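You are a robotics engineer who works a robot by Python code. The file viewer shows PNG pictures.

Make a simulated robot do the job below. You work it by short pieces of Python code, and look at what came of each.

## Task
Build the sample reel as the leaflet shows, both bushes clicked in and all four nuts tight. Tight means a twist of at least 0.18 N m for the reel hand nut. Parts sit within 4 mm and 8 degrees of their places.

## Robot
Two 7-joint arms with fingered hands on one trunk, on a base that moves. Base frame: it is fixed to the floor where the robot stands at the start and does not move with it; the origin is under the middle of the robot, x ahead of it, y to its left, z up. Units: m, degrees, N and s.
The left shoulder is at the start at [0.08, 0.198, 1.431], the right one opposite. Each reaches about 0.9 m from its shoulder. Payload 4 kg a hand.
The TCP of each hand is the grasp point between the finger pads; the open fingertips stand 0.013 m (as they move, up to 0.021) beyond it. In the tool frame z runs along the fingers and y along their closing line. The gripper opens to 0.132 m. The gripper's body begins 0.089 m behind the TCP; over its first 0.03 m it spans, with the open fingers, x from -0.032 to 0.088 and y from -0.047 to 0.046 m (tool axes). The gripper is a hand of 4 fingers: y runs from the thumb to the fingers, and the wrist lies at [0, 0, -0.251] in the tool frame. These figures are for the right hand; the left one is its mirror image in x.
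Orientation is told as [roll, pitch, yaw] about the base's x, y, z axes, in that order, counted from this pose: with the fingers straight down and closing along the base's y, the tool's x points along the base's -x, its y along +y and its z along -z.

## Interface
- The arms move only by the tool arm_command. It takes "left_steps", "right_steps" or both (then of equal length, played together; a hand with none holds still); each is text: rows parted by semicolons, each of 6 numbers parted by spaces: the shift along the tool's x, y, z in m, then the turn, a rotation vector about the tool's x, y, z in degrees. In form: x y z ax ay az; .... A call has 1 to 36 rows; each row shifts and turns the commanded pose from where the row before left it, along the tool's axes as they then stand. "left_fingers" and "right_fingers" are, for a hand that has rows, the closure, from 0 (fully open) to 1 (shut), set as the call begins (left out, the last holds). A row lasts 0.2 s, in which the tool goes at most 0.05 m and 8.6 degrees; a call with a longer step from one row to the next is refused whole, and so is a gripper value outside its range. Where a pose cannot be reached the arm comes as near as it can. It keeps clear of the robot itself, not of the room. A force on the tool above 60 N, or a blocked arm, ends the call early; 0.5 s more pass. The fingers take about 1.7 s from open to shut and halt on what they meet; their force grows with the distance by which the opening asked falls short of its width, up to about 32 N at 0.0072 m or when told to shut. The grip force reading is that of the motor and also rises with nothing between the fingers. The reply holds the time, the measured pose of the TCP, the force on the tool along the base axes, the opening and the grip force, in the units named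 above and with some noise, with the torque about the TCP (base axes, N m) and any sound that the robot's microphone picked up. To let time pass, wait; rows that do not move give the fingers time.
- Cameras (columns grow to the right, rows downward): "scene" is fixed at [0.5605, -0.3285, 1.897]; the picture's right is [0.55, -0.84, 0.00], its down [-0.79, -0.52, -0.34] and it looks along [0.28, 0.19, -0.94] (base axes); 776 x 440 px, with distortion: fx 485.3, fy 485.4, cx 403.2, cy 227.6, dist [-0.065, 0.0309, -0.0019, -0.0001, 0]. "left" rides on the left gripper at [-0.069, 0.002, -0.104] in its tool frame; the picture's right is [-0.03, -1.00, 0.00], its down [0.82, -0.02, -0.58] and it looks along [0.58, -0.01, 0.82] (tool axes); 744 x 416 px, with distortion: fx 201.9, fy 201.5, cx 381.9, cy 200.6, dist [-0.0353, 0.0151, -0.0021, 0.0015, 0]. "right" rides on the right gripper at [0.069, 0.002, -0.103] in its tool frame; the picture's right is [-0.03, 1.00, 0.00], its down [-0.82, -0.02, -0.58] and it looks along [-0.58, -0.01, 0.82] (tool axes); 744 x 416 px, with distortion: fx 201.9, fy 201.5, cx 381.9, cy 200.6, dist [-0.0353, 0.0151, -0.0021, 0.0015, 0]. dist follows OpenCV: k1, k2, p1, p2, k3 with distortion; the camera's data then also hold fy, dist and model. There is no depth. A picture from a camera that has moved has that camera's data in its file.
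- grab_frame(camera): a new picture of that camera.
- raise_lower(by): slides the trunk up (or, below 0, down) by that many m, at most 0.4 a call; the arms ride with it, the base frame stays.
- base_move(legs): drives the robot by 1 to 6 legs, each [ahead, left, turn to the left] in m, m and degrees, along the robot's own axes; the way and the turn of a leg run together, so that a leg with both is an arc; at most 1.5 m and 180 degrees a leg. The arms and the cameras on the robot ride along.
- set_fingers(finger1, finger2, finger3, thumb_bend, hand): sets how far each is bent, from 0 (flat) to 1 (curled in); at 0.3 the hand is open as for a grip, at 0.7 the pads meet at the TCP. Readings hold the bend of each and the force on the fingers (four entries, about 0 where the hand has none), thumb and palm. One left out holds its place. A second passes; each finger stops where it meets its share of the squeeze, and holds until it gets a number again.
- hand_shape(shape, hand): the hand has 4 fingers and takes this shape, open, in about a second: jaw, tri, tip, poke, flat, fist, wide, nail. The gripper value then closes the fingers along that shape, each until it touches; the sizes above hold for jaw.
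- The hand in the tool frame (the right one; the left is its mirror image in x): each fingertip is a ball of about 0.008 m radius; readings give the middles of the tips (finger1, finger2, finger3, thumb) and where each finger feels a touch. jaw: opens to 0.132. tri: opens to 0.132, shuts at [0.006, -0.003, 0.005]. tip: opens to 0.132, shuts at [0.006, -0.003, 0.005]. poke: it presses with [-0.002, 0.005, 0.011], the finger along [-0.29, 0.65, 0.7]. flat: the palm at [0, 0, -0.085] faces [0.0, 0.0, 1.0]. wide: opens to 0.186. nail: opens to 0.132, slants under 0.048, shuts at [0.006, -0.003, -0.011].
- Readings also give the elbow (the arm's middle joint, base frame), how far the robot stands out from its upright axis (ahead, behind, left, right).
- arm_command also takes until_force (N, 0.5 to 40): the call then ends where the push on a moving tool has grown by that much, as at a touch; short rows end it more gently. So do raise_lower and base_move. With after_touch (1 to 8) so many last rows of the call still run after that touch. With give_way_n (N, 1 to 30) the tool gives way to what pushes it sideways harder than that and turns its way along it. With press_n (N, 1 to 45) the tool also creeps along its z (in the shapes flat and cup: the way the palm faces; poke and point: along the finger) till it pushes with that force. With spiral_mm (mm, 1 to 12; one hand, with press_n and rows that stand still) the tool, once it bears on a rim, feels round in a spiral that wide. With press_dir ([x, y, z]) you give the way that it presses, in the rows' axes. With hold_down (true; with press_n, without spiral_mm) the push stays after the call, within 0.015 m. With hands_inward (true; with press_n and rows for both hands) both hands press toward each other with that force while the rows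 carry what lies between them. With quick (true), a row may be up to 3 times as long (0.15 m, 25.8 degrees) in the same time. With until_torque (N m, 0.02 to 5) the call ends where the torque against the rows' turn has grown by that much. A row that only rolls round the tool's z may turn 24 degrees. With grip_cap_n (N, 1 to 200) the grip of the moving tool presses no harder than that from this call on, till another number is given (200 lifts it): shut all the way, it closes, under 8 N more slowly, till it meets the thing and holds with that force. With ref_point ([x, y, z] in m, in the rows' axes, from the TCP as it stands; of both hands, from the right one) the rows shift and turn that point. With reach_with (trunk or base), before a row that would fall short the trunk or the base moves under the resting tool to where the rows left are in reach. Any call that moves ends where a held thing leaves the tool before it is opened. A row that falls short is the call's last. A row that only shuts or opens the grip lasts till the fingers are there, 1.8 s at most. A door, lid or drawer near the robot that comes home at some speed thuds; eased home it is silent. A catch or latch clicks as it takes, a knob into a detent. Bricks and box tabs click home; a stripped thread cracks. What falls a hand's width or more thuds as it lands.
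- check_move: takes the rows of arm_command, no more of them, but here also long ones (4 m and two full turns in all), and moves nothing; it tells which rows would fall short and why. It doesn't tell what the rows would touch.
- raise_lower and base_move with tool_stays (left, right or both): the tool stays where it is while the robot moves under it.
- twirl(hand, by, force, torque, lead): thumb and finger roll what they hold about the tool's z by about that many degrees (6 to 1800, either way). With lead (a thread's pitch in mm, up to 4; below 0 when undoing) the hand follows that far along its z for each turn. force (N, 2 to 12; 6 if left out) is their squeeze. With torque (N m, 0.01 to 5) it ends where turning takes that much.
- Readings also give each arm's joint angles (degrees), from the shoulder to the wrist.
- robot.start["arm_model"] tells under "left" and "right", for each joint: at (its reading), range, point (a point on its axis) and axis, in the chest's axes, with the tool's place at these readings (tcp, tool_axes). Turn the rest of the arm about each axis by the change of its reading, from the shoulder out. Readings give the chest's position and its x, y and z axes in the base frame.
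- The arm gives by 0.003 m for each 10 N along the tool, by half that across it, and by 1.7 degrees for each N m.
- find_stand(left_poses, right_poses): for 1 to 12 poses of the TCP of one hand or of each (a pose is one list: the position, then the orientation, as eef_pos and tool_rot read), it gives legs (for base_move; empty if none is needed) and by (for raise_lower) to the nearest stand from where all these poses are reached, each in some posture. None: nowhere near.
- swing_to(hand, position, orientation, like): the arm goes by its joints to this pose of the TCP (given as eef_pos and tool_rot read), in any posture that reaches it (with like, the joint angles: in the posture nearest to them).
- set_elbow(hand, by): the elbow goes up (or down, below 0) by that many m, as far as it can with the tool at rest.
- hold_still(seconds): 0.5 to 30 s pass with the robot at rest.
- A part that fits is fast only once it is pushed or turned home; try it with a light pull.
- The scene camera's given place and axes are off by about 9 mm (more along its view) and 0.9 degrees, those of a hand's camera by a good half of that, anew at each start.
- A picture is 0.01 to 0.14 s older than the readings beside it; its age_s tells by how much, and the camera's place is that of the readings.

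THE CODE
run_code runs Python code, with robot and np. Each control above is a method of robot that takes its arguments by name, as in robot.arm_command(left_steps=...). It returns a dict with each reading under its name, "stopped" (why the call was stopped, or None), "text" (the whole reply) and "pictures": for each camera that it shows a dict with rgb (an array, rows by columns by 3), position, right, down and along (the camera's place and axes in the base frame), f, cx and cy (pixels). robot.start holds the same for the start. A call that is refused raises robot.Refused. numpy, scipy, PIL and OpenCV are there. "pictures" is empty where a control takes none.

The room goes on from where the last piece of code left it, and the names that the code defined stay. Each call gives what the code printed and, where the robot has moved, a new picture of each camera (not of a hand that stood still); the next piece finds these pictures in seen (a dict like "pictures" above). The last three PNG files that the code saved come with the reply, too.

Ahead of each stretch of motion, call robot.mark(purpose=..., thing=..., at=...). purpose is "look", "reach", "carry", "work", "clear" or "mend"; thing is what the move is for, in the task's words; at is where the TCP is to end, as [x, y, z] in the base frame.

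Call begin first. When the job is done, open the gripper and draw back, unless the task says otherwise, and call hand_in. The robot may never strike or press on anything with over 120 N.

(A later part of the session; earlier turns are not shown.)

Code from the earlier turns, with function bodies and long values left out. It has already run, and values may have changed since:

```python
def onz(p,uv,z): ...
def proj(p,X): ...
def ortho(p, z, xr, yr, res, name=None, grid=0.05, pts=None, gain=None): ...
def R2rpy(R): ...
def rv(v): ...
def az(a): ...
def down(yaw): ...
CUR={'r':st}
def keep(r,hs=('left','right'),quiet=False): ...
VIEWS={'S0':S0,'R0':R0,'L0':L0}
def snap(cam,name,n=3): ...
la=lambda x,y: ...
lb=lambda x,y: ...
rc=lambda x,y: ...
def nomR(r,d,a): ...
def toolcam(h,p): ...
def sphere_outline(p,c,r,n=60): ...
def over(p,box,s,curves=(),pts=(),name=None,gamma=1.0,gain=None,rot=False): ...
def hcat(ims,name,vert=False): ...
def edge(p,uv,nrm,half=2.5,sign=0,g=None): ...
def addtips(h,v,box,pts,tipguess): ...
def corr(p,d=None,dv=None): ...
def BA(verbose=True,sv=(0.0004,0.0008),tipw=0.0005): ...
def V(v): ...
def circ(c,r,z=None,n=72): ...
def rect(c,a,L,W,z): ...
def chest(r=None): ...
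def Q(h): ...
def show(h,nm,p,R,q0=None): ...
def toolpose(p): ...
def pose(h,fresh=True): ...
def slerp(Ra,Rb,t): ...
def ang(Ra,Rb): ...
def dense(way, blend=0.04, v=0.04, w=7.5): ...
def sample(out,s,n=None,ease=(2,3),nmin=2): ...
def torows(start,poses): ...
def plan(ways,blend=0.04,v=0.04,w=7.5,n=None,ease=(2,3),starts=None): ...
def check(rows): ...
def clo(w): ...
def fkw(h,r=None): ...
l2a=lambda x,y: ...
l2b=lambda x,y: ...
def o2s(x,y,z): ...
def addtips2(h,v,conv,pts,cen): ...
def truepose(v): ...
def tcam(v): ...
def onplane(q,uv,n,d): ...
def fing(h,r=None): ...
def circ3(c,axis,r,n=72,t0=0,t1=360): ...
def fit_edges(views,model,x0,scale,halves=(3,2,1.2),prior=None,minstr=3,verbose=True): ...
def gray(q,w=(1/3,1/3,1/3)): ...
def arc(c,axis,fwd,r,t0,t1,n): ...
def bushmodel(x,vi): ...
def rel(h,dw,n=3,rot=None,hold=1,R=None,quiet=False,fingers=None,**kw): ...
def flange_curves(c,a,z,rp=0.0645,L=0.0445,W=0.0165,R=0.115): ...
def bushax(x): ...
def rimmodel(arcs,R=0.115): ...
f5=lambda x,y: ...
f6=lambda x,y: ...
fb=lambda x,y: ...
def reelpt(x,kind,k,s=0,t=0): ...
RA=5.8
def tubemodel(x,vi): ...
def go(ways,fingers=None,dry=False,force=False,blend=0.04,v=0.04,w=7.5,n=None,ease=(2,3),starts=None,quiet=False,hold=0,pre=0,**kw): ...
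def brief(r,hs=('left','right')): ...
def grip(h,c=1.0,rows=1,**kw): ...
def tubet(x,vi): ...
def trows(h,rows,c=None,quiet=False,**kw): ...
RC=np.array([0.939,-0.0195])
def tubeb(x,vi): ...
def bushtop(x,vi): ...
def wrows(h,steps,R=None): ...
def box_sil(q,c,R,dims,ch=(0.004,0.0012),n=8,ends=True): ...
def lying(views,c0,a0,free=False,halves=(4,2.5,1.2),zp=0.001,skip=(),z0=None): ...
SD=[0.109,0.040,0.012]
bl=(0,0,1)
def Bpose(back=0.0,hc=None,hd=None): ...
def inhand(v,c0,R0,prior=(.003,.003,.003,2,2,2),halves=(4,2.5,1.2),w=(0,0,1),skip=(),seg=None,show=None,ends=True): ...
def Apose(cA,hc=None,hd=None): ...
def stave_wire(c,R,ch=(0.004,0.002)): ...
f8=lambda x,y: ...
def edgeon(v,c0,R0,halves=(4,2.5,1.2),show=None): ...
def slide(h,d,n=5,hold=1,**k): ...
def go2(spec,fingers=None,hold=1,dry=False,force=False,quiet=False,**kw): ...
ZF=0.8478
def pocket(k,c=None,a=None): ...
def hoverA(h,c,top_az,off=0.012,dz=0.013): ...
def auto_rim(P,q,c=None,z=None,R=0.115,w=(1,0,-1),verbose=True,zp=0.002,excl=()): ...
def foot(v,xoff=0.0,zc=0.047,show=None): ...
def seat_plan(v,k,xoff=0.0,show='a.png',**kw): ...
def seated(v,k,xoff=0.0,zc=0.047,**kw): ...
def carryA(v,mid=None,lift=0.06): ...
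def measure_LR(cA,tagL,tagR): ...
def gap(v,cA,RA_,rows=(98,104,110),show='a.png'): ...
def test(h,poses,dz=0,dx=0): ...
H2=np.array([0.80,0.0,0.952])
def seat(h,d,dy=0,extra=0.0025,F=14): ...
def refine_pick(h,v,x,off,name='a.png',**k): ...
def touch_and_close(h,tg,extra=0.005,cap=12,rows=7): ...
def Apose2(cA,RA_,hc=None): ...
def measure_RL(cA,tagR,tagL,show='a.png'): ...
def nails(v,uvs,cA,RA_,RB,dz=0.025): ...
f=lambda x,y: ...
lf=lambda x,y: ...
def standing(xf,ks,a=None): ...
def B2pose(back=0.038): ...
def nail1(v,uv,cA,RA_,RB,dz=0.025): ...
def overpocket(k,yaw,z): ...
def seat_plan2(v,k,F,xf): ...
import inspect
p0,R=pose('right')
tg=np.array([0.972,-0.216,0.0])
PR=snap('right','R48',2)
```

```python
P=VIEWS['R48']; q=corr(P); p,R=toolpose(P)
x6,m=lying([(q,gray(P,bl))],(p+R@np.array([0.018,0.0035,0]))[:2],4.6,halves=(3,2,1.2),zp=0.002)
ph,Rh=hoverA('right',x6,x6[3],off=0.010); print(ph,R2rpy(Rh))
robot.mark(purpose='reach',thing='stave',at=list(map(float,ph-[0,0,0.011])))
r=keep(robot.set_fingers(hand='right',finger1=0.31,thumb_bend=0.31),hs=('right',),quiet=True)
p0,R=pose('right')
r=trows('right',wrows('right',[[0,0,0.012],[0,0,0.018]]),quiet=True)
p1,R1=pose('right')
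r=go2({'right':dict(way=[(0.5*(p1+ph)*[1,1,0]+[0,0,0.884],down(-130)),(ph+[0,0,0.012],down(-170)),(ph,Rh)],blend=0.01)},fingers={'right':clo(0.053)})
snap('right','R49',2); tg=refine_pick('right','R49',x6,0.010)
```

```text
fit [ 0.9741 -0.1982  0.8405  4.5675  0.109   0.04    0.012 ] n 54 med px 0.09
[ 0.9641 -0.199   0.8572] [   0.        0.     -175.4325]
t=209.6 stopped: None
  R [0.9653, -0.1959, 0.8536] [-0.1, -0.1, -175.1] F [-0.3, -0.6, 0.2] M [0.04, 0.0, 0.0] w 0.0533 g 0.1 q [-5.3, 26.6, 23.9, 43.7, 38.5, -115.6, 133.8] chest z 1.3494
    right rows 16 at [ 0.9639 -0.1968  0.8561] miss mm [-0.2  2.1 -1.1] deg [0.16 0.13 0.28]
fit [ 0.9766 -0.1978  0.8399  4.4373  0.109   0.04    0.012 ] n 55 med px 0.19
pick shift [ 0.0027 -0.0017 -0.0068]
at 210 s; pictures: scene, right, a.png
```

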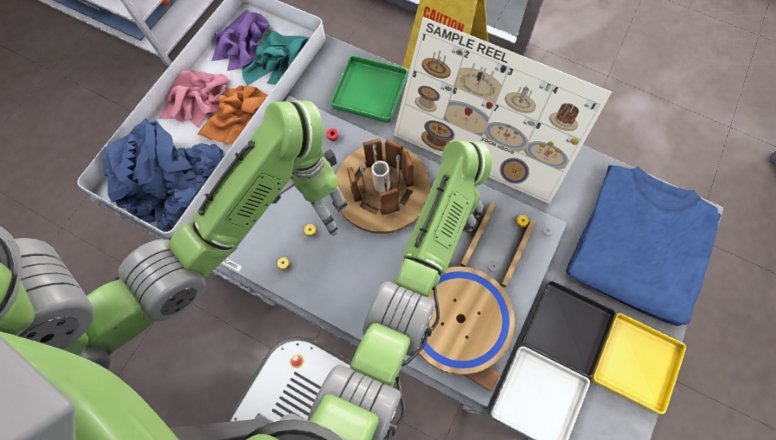

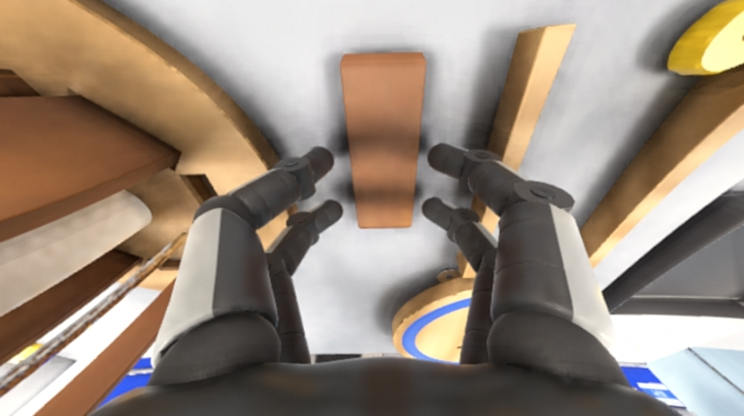

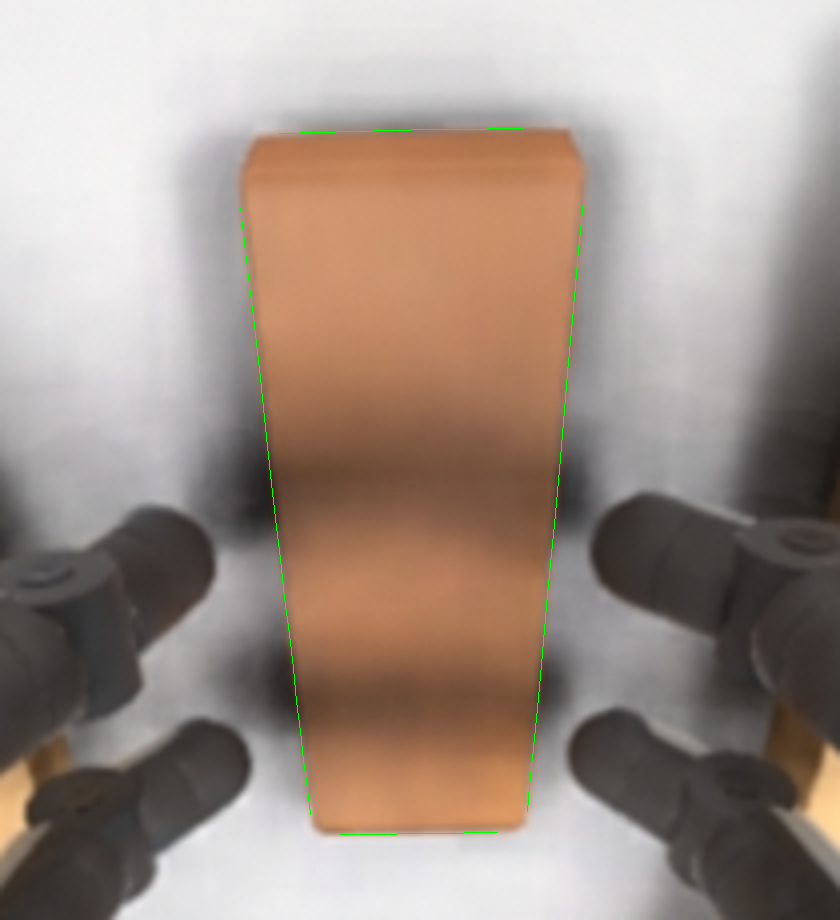

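```python
r=touch_and_close('right',tg)
snap('right','R50',2)
cA,RA_=inhand('R50',[0.010,0,0.008],np.eye(3),prior=(.003,.003,.002,.3,.5,2),show=((280,20,490,250),4,'a.png'))
```

```text
t=211.2 stopped: stopped in row 4 (right hand): the force on the tool changed by as much as was asked; the commanded pose now lies on the row's line, as far along as the tool got
  R [0.9677, -0.1981, 0.8464] [0.4, 0.2, -175.6] F [0.2, 0.1, 0.3] M [0.06, 0.02, 0.04] w 0.0534 g 0.1 q [-5.3, 27.8, 22.4, 42.6, 36.9, -113.3, 132.9] chest z 1.3494
  * right_touch : [None, None, [-0.0186, -0.0357, 0.0134], None]
  * stopped in row 4 (right hand) : the force on the tool changed by as much as was asked; the commanded pose now lies on the row's line, as far along as the tool got
moved [ 0.0041 -0.0015 -0.0073]
t=213.3 stopped: None
  R [0.9677, -0.1983, 0.8463] [0.4, 0.2, -175.6] F [0.3, -0.5, -0.3] M [-0.01, 0.0, 0.0] w 0.0363 g 12.1 q [-5.3, 27.7, 22.4, 42.7, 36.8, -113.2, 132.9] chest z 1.3494
  * right_mean force : [-0.02, 0.22, 0.31]
  * right_touch : [[0.0186, 0.0197, 0.0052], [-0.0184, 0.02, 0.0053], [-0.0179, -0.0201, 0.0048], [0.0184, -0.0203, 0.0045]]
  tips [[0.018, 0.0253, 0.0051], [-0.0187, 0.0245, 0.0051], [-0.0183, -0.0248, 0.0047], [0.0182, -0.0251, 0.0049]] bend [0.6, 0.6, 0.6, 0.59] ff [10.5, 10.6, 10.1, 0.0, 11.1, 0.1]
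fit [ 0.0097  0.0005  0.0075  0.0489 -0.1379  0.4955] n 53 med px 0.16
at 213 s; pictures: scene, right, a.png
```

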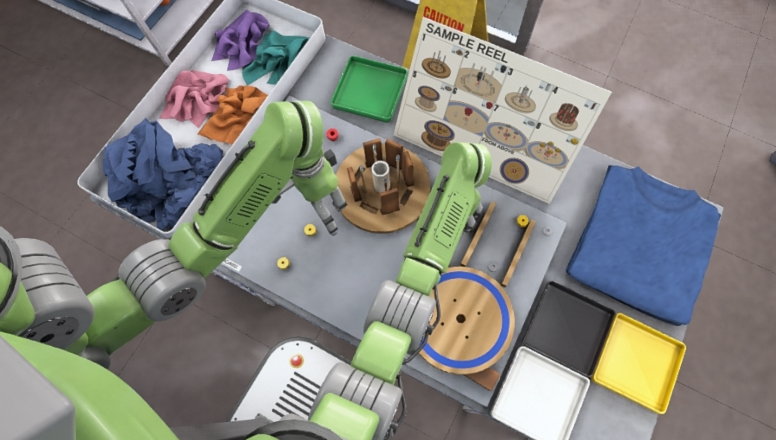

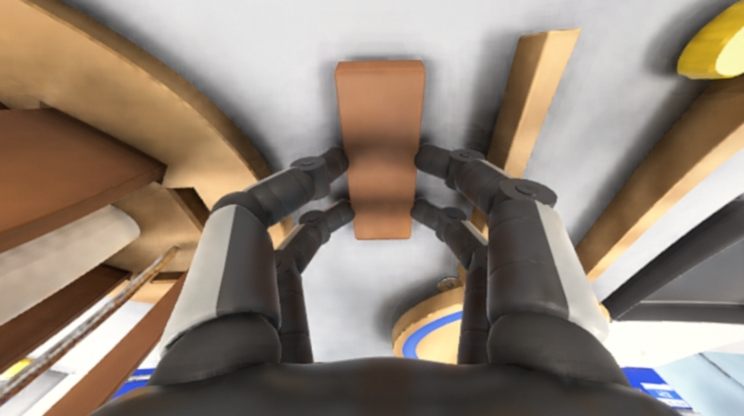

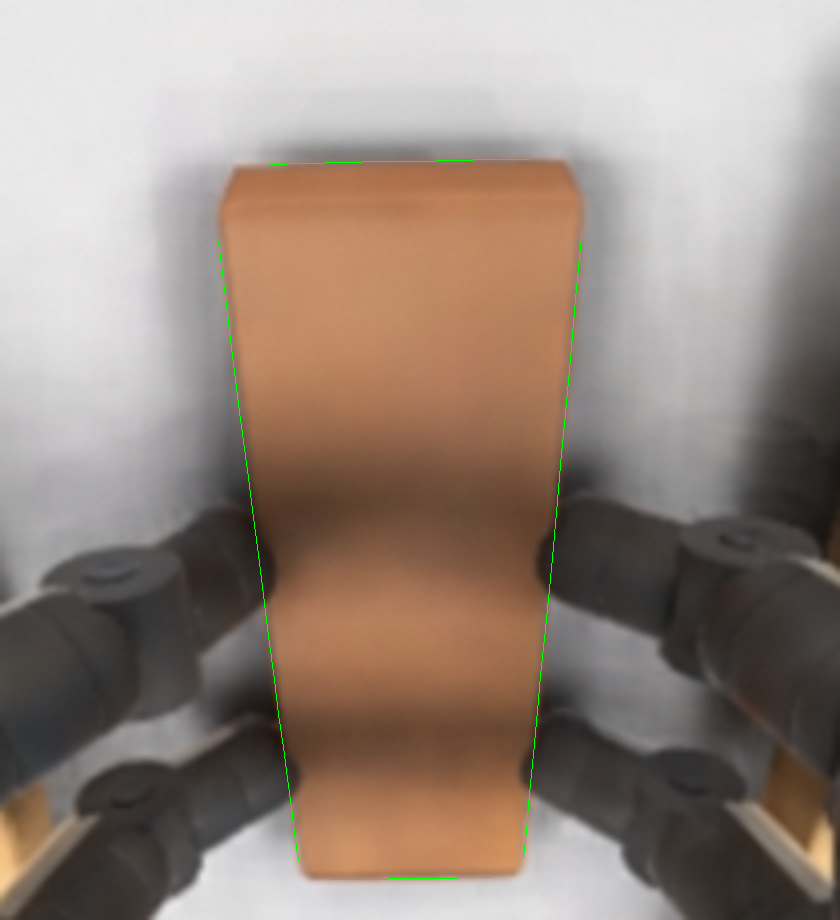

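```python
def handpts(h,w=0.05):
    s=1 if h=='right' else -1
    P=[[sx*0.029,sy*(w/2+yy),z] for sx in(1,-1) for sy in(1,-1) for yy,z in((0.016,0.013),(0.03,-0.015),(max(0.062-w/2,0.03),-0.047))]
    P+=[[s*x,y,z] for x in(-0.035,0.03,0.092) for y in(-0.047,0.047) for z in(-0.089,-0.125)]
    P+=[[x,y,z] for x in(-0.045,0.045) for y in(-0.045,0.045) for z in(-0.17,-0.25)]
    return np.array(P)
def clearance(h,way,extra=(),w=0.05,blend=0.04,ztop=0.976,rr=0.076):
    s0=pose(h); o,s=dense([s0]+list(way),blend,0.04,7.5); ps=sample(o,s,60)
    pts=np.vstack([handpts(h,w)]+[np.array(e).reshape(-1,3) for e in extra]); best=9;zmin=9
    for p,R in ps:
        X=p+pts@R.T; dr=np.linalg.norm(X[:,:2]-RC,axis=1)-rr; dz=X[:,2]-ztop
        best=min(best,np.min(np.where((dr>0)&(dz>0),np.hypot(dr,dz),np.maximum(dr,dz)))); zmin=min(zmin,X[:,2].min())
    return round(best,4),round(zmin,4)
def stavepts(c,R): return np.array([c+R@(np.array([a,b,k])*np.array(SD)/2) for a in(1,-1) for b in(1,-1) for k in(1,-1)])
pa,Ra=Apose2(cA,RA_,H2+[0,0,-0.003]); p0,R0=pose('right')
way=[(p0+[-0.005,0,0.06],R0),(np.array([0.82,-0.18,0.94]),slerp(R0,Ra,0.75)),(pa,Ra)]
print(clearance('right',way,[stavepts(cA,RA_)]))
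robot.mark(purpose='carry',thing='stave',at=list(map(float,pa)))
r=go2({'right':dict(way=way)})
cA,RA_,c0,cB,RB=measure_RL(cA,'R51','L27')
```

```text
(np.float64(0.0197), np.float64(0.8387))
t=217.5 stopped: None
  R [0.7961, -0.0089, 0.9349] [87.6, 89.2, -22.3] F [0.5, 0.0, 0.3] M [0.01, -0.01, 0.0] w 0.0362 g 11.6 q [-5.1, -17.1, 15.2, 83.1, 114.8, -71.0, 8.6] chest z 1.3489
  * right_touch : [[0.0186, 0.0201, 0.0043], [-0.0176, 0.0205, 0.0052], [-0.0182, -0.0206, 0.0056], [0.0173, -0.0206, 0.0047]]
    right rows 20 at [ 0.7961 -0.0089  0.9369] miss mm [-0.9 -2.  -2.4] deg [-0.17 -0.21  0.01]
fit [ 0.0095  0.0004  0.0093  0.102  -1.3953  0.3862] n 54 med px 0.15
fit [ 0.0179 -0.      0.0919] n 31 med px 0.15
by readings [ 0.0187 -0.0014  0.0926] by B camera [ 0.0179 -0.      0.0919] angles [-0.23 -0.94 -0.28]
at 217 s; pictures: scene, right, a.png
```

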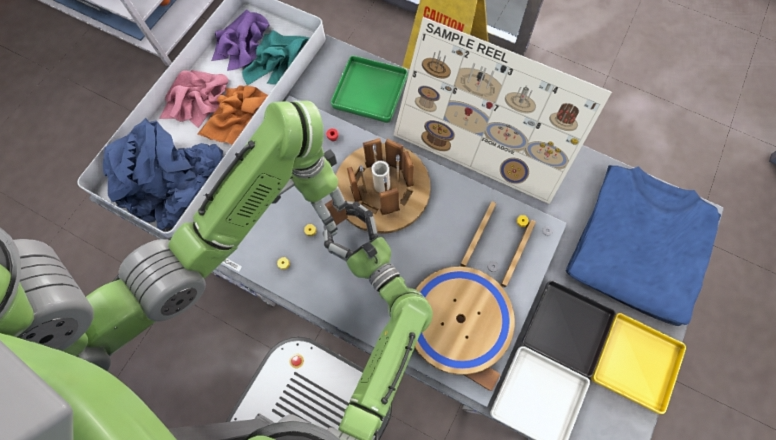

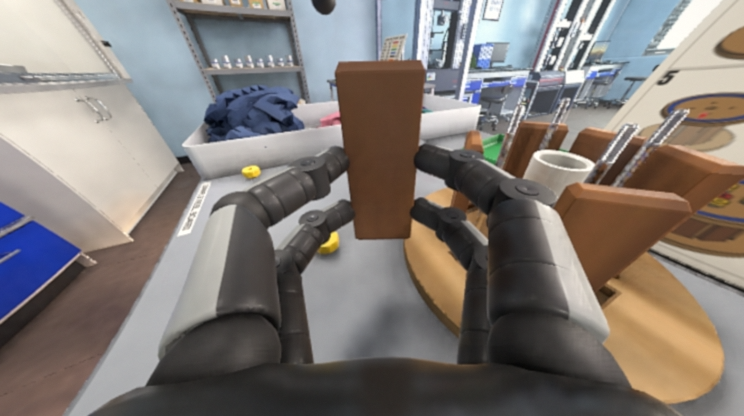

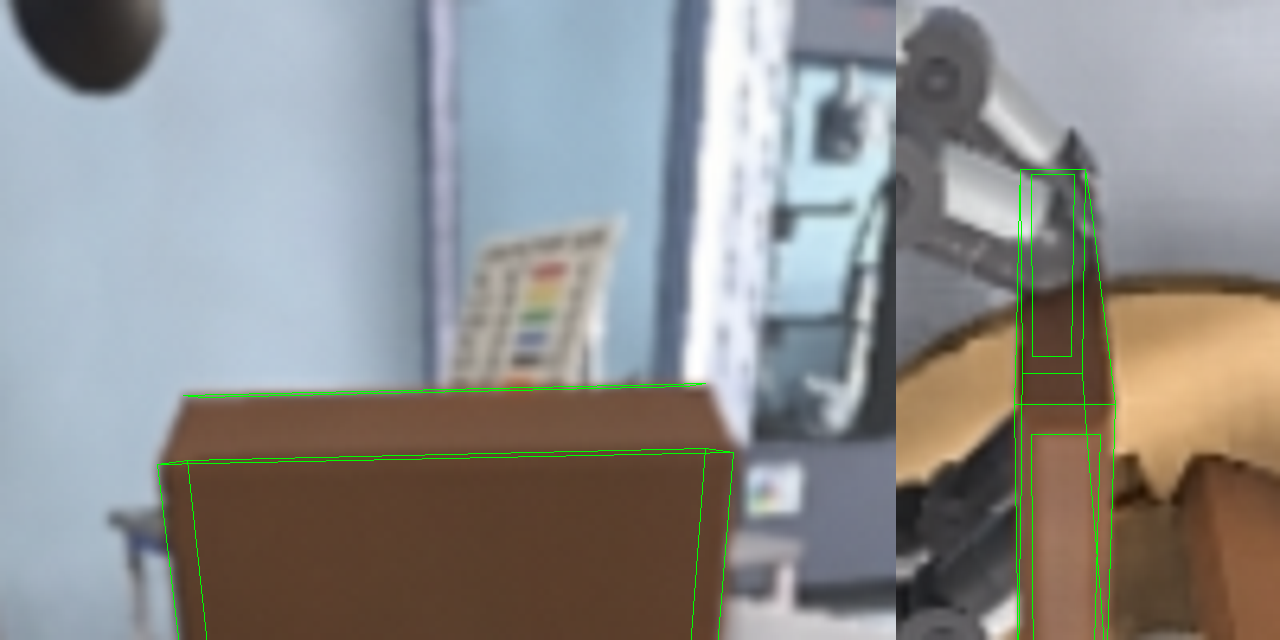

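```python
def LinR(X,cB,RB,cA,RA_): return cA+(np.array(X)-cB)@RB@RA_.T
tips=np.array(CUR['r']['left_fingertips']); qt=tcam('R51')
T=LinR(tips,cB,RB,cA,RA_); print(proj(qt,T))
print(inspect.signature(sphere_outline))
over(qt,(300,-30,450,100),6.4,[sphere_outline(qt,t,0.008) for t in T],name='a.png')
```

```text
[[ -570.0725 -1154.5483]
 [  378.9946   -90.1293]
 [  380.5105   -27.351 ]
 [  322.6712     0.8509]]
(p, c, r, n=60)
at 217 s; pictures: a.png
```

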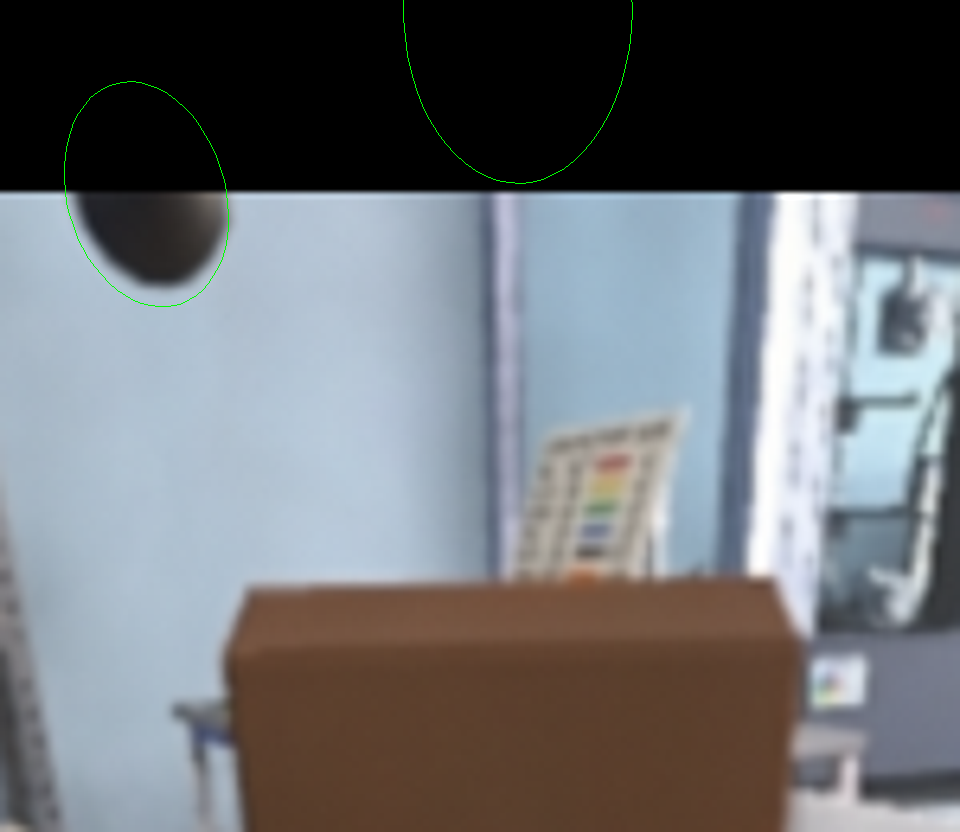

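```python
robot.mark(purpose='reach',thing='stave',at=list(map(float,pose('left')[0]-[0,0,0.0435])))
r=slide('left',[0.0,cB[1]+0.6*0.047*RB[1,0],0.0925-0.049])
r=keep(robot.set_fingers(hand='left',finger2=0.76,finger3=0.76),hs=('left','right')); fing('left')
snap('right','R52',2); snap('left','L28',2)
hcat([over(tcam('R52'),(310,0,450,130),6,stave_wire(cA,RA_)),over(tcam('L28'),(340,110,425,240),6)],'a.png')
```

```text
t=219.5 stopped: None
  L [0.7843, 0.0052, 0.9961] [0.5, 0.4, 159.8] F [-0.8, 0.6, 0.3] M [-0.01, 0.02, 0.02] w 0.118 g 0.0 q [-18.9, -22.2, 83.1, 55.6, 112.3, 157.4, 15.8] chest z 1.3489
t=220.4 stopped: None
  L [0.7834, 0.0053, 0.9948] [0.4, 0.3, 159.8] F [0.7, 1.2, 0.9] M [0.01, 0.03, 0.01] w 0.118 g 3.6 q [-18.8, -22.2, 83.0, 55.7, 112.4, 157.3, 15.9] chest z 1.3489
  R [0.7968, -0.0082, 0.9363] [89.6, 89.4, -20.4] F [-0.5, -0.4, 0.2] M [0.01, -0.01, -0.02] w 0.0362 g 11.8 q [-5.1, -17.2, 15.2, 83.1, 114.7, -71.1, 8.8] chest z 1.3489
  * left_mean force : [0.21, 0.32, -0.08]
  * left_touch : [None, [0.0181, 0.0047, 0.0019], [0.0178, -0.007, 0.0035], None]
  * right_mean force : [-0.43, -0.27, -0.08]
  * right_touch : [[0.0183, 0.0205, 0.0048], [-0.0182, 0.0192, 0.0047], [-0.0185, -0.0195, 0.0047], [0.0177, -0.0197, 0.0049]]
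  tips [[-0.0181, 0.0645, 0.005], [0.019, 0.0117, 0.0021], [0.0183, -0.013, 0.0024], [-0.019, -0.0692, 0.0048]] bend [0.36, 0.69, 0.68, 0.37] ff [0.0, 3.7, 4.1, 0.0, 0.0, 0.1]
at 220 s; pictures: scene, left, a.png
```

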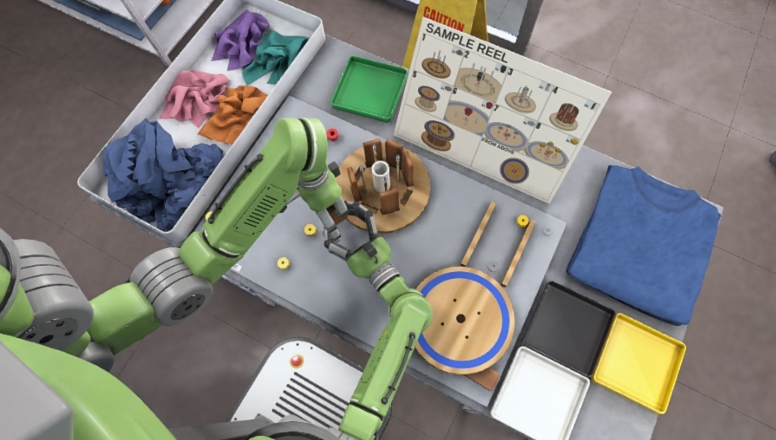

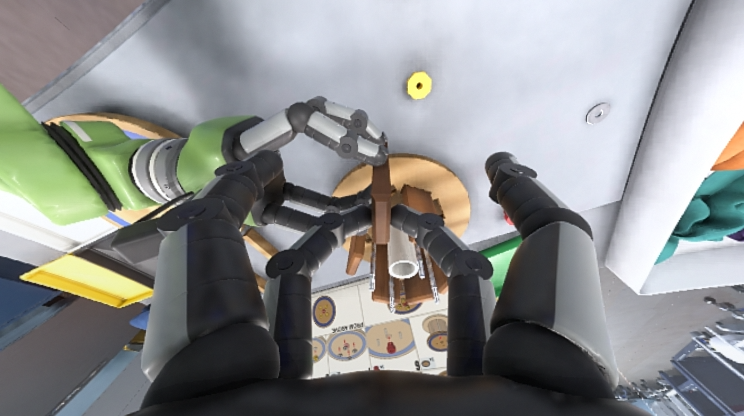

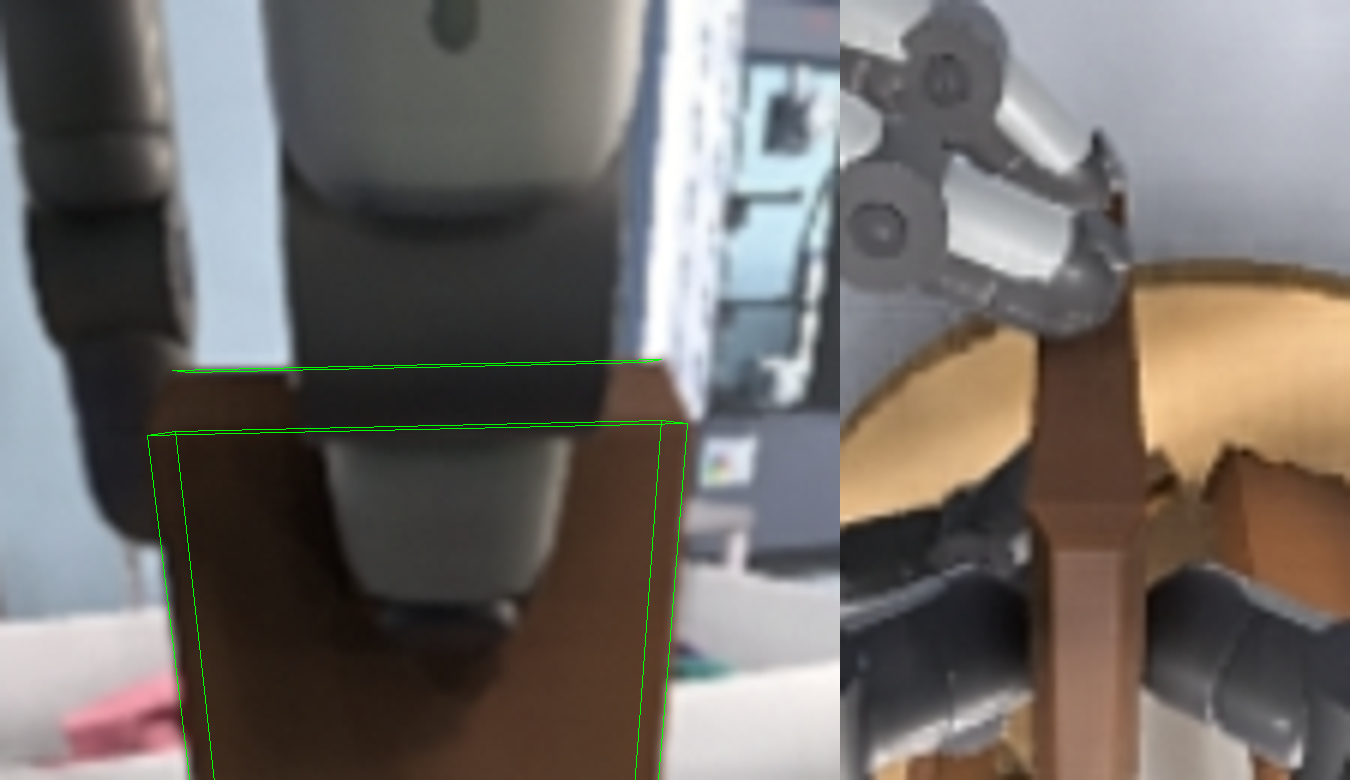

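```python
S=snap('scene','S4',4)
print([ (k,v['cam'],np.round(v['position'],2).tolist()) for k,v in VIEWS.items() if v['cam']!='scene' and v['position'][1]<-0.15])
print([k for k,v in VIEWS.items() if v['cam']=='scene'])
ortho(corr(S),0.859,(0.55,1.15),(-0.65,-0.1),0.0006,name='a.png',grid=0.05,pts=[circ(np.r_[0.769,-0.339,0.859],0.115)] if True else None)
```

```text
[('R0', 'right', [0.31, -0.26, 1.14]), ('R1', 'right', [0.67, -0.33, 1.14]), ('R2', 'right', [0.67, -0.33, 1.14]), ('R13', 'right', [0.98, -0.37, 1.07]), ('R14', 'right', [0.97, -0.37, 1.02]), ('R15', 'right', [0.97, -0.37, 1.02]), ('R21', 'right', [0.64, -0.16, 0.96]), ('R22', 'right', [0.64, -0.16, 0.96]), ('R27', 'right', [0.64, -0.16, 0.96]), ('R31', 'right', [0.64, -0.15, 0.96]), ('R35', 'right', [0.97, -0.15, 0.96]), ('R36', 'right', [0.97, -0.15, 0.95]), ('R43', 'right', [0.74, -0.16, 1.01]), ('R44', 'right', [1.01, -0.25, 0.98]), ('R45', 'right', [1.01, -0.24, 0.96]), ('R46', 'right', [1.0, -0.24, 0.95]), ('R47', 'right', [1.0, -0.25, 0.97]), ('R49', 'right', [1.03, -0.19, 0.96]), ('R50', 'right', [1.04, -0.19, 0.95])]
['S0', 'Sx', 'S1', 'S2', 'S3', 'S4']
at 220 s; pictures: a.png
```

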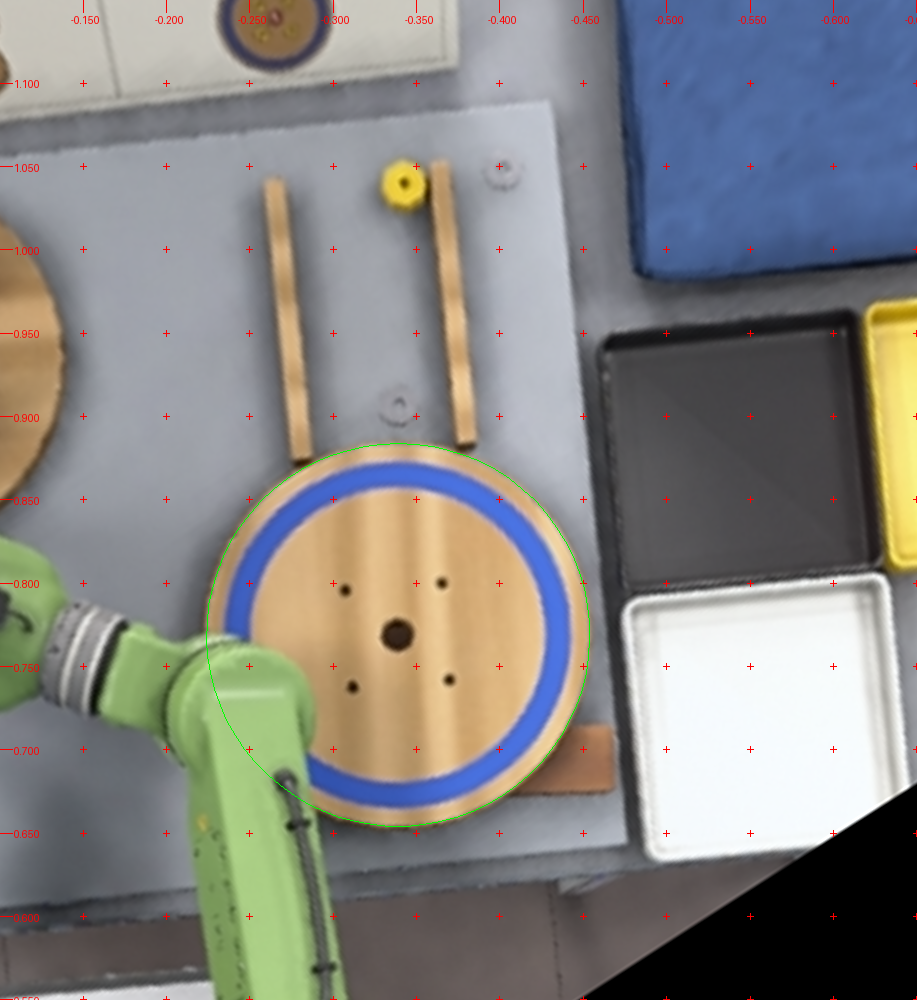

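```python
qs=corr(VIEWS['S4'])
def trayline(z):
    A=[[0.945,-0.4625,0.859],[0.80,-0.4765,0.859],[0.79,-0.4765,0.859],[0.64,-0.4895,0.859]]
    return np.array([onz(qs,proj(qs,np.array(a)),z) for a in A])
ims=[]
for v in ['R14','R13','R2']:
    q=V(v); cs=[np.linspace(trayline(z)[0],trayline(z)[-1],20) for z in (0.835,0.85,0.865)]
    ims.append(over(q,(0,0,744,416),1.6,cs))
ims[0].save('a.png'); ims[1].save('b.png'); ims[2].save('c.png')
```

```text
at 220 s; pictures: a.png, b.png, c.png
```

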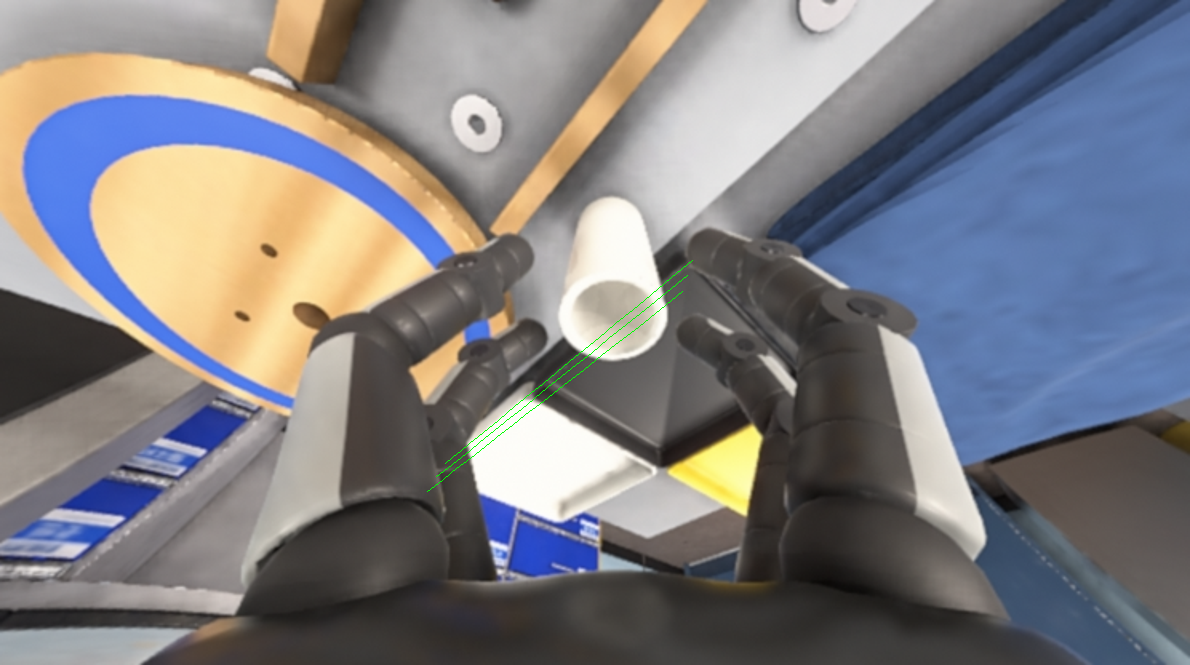

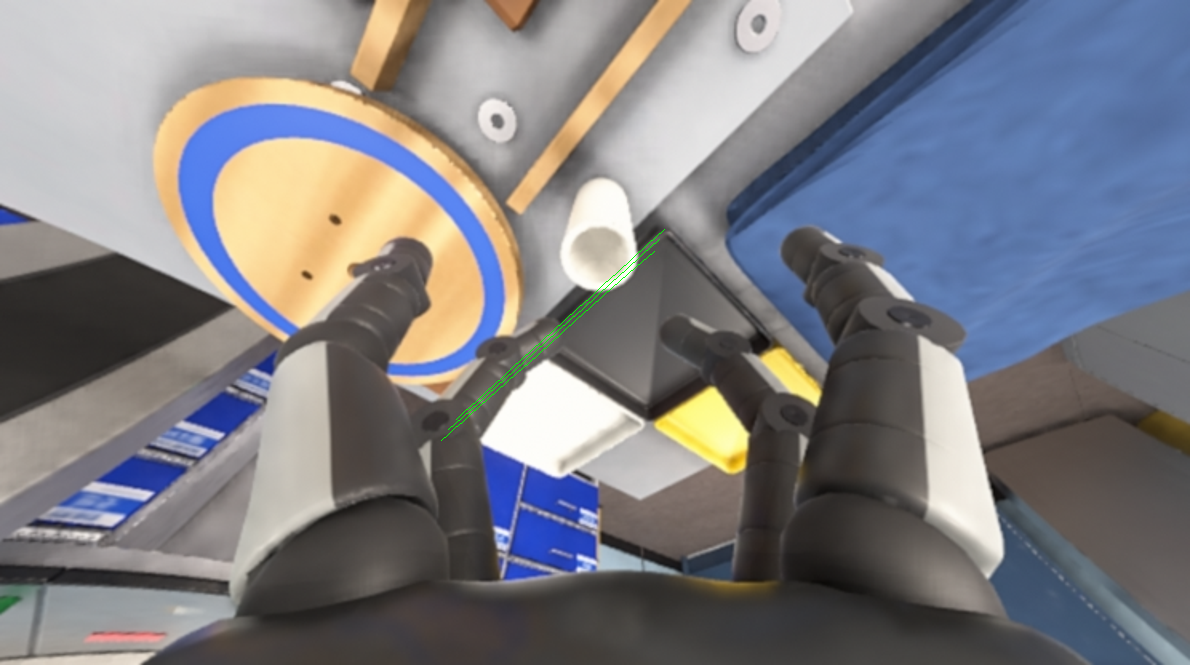

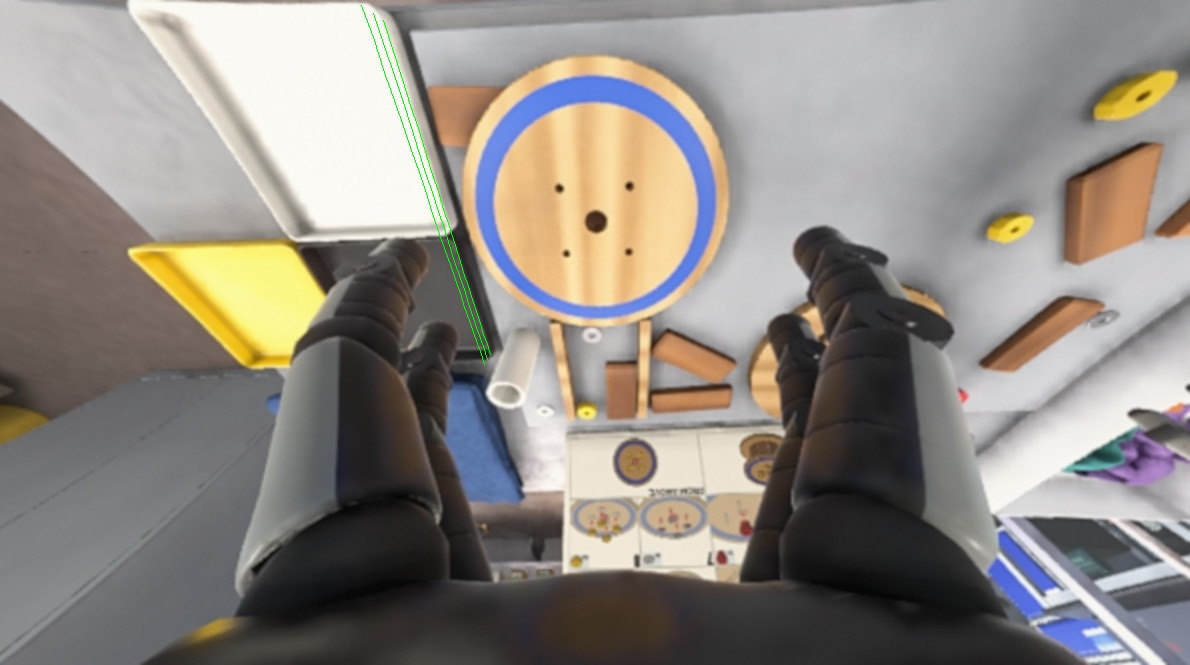

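```python
FO=np.array([0.0165,0.0,0.0])
TF=np.array([0.769,-0.339]); SQ=290.
def rimpose(h,c,a,z,half=0.04,gap=0.0,inside=True):
    rad=np.sqrt(0.123**2-half**2)+0.018+gap; camaz=a+180 if inside else a
    return np.r_[c[:2],z]+rad*az(a),down(camaz if h=='left' else camaz+180)
pr,Rr=pose('right'); pl,Rl=pose('left')
pH,RH=rimpose('right',TF,SQ,0.895,gap=0.012)
wr=[(pr+0.06*az(250),Rr),(np.array([0.79,-0.26,0.965]),slerp(Rr,RH,0.55)),(pH+[0,0.02,0.03],RH),(pH,RH)]
p6,R6=overpocket(6,185.8,ZF+0.1035+0.012)
wl=[(np.r_[pl[:2],1.04],Rl),(np.r_[0.84,-0.03,1.095],slerp(Rl,R6,0.5)),(np.r_[p6[:2],1.095],R6),(p6,R6)]
print(p6,pH)
rows=go2({'right':dict(way=wr,delay=3),'left':dict(way=wl,delay=7,blend=0.025)},dry=True)
```

```text
[ 0.9291 -0.0851  0.9633] [ 0.819  -0.4765  0.895 ]
rows 22 left hand would fall short: row 10 (row 10: joint 3, 6 at its end (1 is at the shoulder); short by 0.013 m and 1.0 degrees; another posture of the arm reaches the last pose; with reach_with the robot looks for a place from which the rows are in reach)
at 220 s; pictures: scene
```

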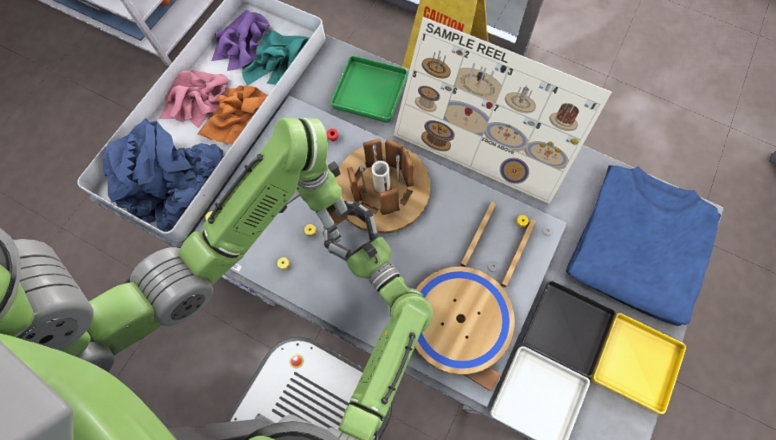

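```python
wl=[(np.r_[pl[:2]+[0.005,-0.005],1.025],Rl),(np.r_[0.835,-0.075,1.068],slerp(Rl,R6,0.6)),(np.r_[p6[:2]+[0,-0.004],1.068],R6),(p6+[0,0,0.05],R6),(p6,R6)]
spec={'right':dict(way=wr,delay=3),'left':dict(way=wl,delay=7,blend=0.02,v=0.032)}
rows=go2(spec,dry=True)
st_=stavepts(np.array([0.0165,0,0.049]),np.array([[0,1.,0],[0,0,1],[1,0,0]]))
# foot height while over the standing staves
p,R=pl.copy(),Rl.copy()
for w in rows['left']:
    p=p+R@w[:3]; R=R@rv(w[3:]); f=p+R@np.array([0.0165,0,0.1035]); print(np.round(f,3),'r %.3f'%np.linalg.norm(f[:2]-RC))
```

```text
rows 22 every row is in reach
[ 0.799 -0.002  0.89 ] r 0.141
[ 0.799 -0.002  0.89 ] r 0.141
[ 0.799 -0.002  0.89 ] r 0.141
[ 0.799 -0.002  0.89 ] r 0.141
[ 0.799 -0.002  0.89 ] r 0.141
[ 0.799 -0.002  0.89 ] r 0.141
[ 0.799 -0.002  0.89 ] r 0.141
[ 0.801 -0.003  0.9  ] r 0.139
[ 0.805 -0.009  0.919] r 0.134
[ 0.819 -0.029  0.935] r 0.120
[ 0.834 -0.051  0.949] r 0.109
[ 0.851 -0.072  0.961] r 0.102
[ 0.879 -0.08   0.965] r 0.085
[ 0.909 -0.083  0.965] r 0.070
[ 0.939 -0.086  0.961] r 0.067
[ 0.945 -0.085  0.932] r 0.066
[ 0.945 -0.084  0.902] r 0.064
[ 0.945 -0.083  0.88 ] r 0.064
[ 0.945 -0.083  0.866] r 0.064
[ 0.945 -0.083  0.86 ] r 0.064
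[ 0.945 -0.083  0.86 ] r 0.064
[ 0.945 -0.083  0.86 ] r 0.064
at 220 s; pictures: scene
```

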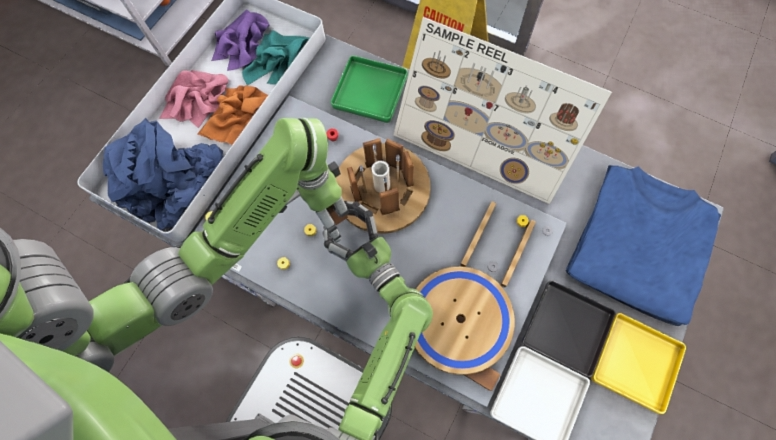

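```python
robot.mark(purpose='carry',thing='stave',at=list(map(float,p6-[0,0,0.02])))
wl=[(np.r_[pl[:2]+[0.005,-0.005],1.025],Rl),(np.r_[0.835,-0.075,1.068],slerp(Rl,R6,0.6)),(np.r_[p6[:2]+[0,-0.001],1.066],R6)]
r=go2({'right':dict(way=wr,delay=3),'left':dict(way=wl,delay=8,blend=0.02,v=0.028)},fingers={'right':clo(0.064)},hold=0)
P=snap('left','L29',2); xf=auto_rim(P,corr(P)); F=foot('L29',xoff=0.017,zc=0.049,show='b.png'); print(F); fing('left')
d,dy=seat_plan2('L29',6,F,xf)
over(corr(P),(250,60,520,300),4,flange_curves(xf) if True else [],name='a.png')
```

```text
t=226.7 stopped: None
  R [0.8214, -0.4774, 0.8894] [0.1, 0.5, -70.3] F [0.5, 0.2, 0.9] M [0.01, 0.01, 0.01] w 0.0633 g 0.1 q [30.7, -1.6, 39.3, 73.1, 57.4, -144.1, 11.6] chest z 1.3465
  L [0.9271, -0.0861, 1.0667] [0.1, 0.2, -174.3] F [0.2, 0.4, -0.8] M [0.01, -0.01, -0.01] w 0.118 g 3.7 q [-24.6, 31.7, 57.7, 22.7, 121.3, 146.1, 56.8] chest z 1.3465
  * left_touch : [None, [0.018, 0.0059, 0.0021], [0.0179, -0.0068, 0.0028], None]
    right rows 21 at [ 0.8202 -0.4772  0.8899] miss mm [ 1.1 -0.7 -5.1] deg [ 0.29  0.12 -0.31]
    left rows 21 at [ 0.9271 -0.0865  1.0663] miss mm [-2.  -0.4  0.3] deg [-0.05 -0.1   0.01]
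arcs [(np.float64(67.5), np.float64(95.0)), (np.float64(117.5), np.float64(317.5))]
fit [ 0.9377 -0.0182  0.8457  0.115 ] n 79 med px 0.06
fit [0.0177 0.0006] n 32 med px 0.16
[0.0177 0.0006 0.1035]
  tips [[-0.0181, 0.0645, 0.005], [0.019, 0.0117, 0.0021], [0.0183, -0.013, 0.0024], [-0.019, -0.0692, 0.0048]] bend [0.36, 0.69, 0.68, 0.37] ff [0.0, 3.9, 3.9, 0.0, 0.1, 0.0]
to pocket mouth [-0.0008  0.0033 -0.1172] dyaw -0.01
Traceback (most recent call last):
  File "code109", line 6, in <module>
    over(corr(P),(250,60,520,300),4,flange_curves(xf) if True else [],name='a.png')
                                    ~~~~~~~~~~~~~^^^^
TypeError: flange_curves() missing 2 required positional arguments: 'a' and 'z'
at 227 s; pictures: scene, right, left, b.png
```

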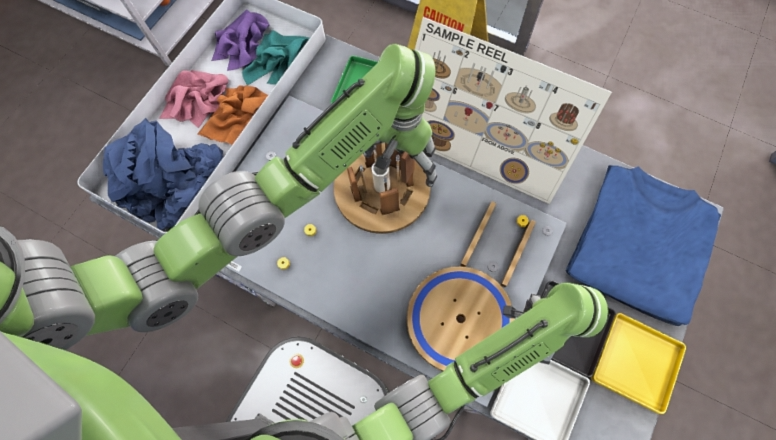

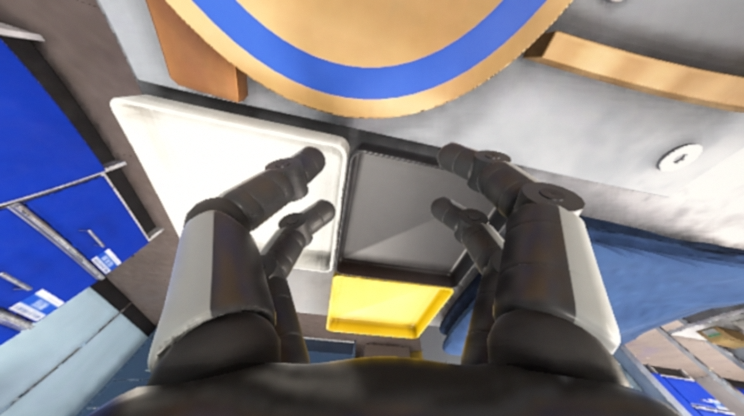

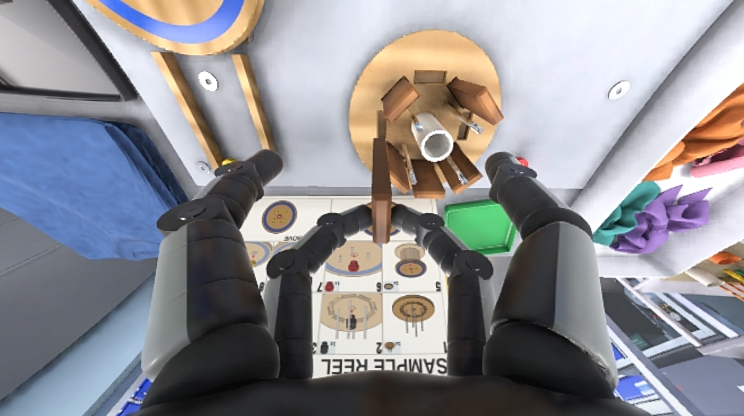

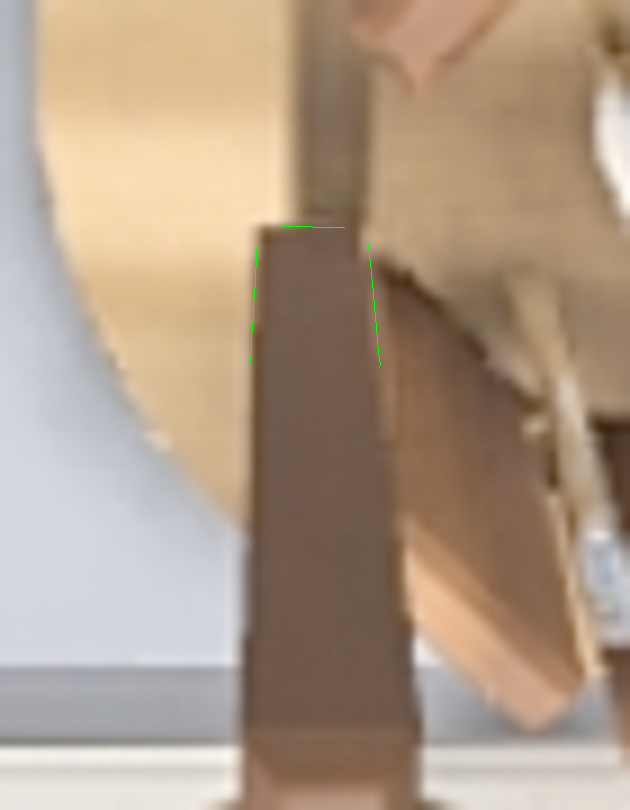

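```python
p0,R0=pose('left')
r=go2({'left':dict(way=[(p0+[d[0],d[1]*0.8,-0.02],R0),(p0+[d[0],d[1]*0.8,d[2]+0.011],R0)],v=0.028,blend=0.01)})
P=snap('left','L30',3); xf=auto_rim(P,corr(P)); F=foot('L30',xoff=0.017,zc=0.049,show='b.png'); print(F)
d,dy=seat_plan2('L30',6,F,xf)
over(corr(P),(250,20,560,300),4,flange_curves(xf[0],xf[1],RA,xf[2]) if len(inspect.signature(flange_curves).parameters)>=4 and list(inspect.signature(flange_curves).parameters)[0]!='c' else flange_curves(xf[:2],RA,xf[2]),name='a.png')
```

```text
t=228.4 stopped: None
  L [0.9295, -0.0831, 0.9605] [0.1, 0.1, -174.3] F [-0.1, -0.1, 0.0] M [-0.03, 0.01, 0.0] w 0.118 g 4.1 q [-24.3, 27.4, 43.7, 32.4, 133.1, 129.7, 68.3] chest z 1.3469
  * left_touch : [None, [0.018, 0.0048, 0.0017], [0.0183, -0.0078, 0.003], None]
    left rows 8 at [ 0.9275 -0.0828  0.9591] miss mm [ 1.2  1.1 -1. ] deg [ 0.09  0.11 -0.08]
arcs [(np.float64(127.5), np.float64(312.5))]
fit [ 0.938  -0.0187  0.8439  0.115 ] n 65 med px 0.06
fit [0.0176 0.0024] n 26 med px 0.22
[0.0176 0.0024 0.1035]
to pocket mouth [-0.0008  0.0007 -0.0117] dyaw 0.07
at 228 s; pictures: scene, left, b.png, a.png
```

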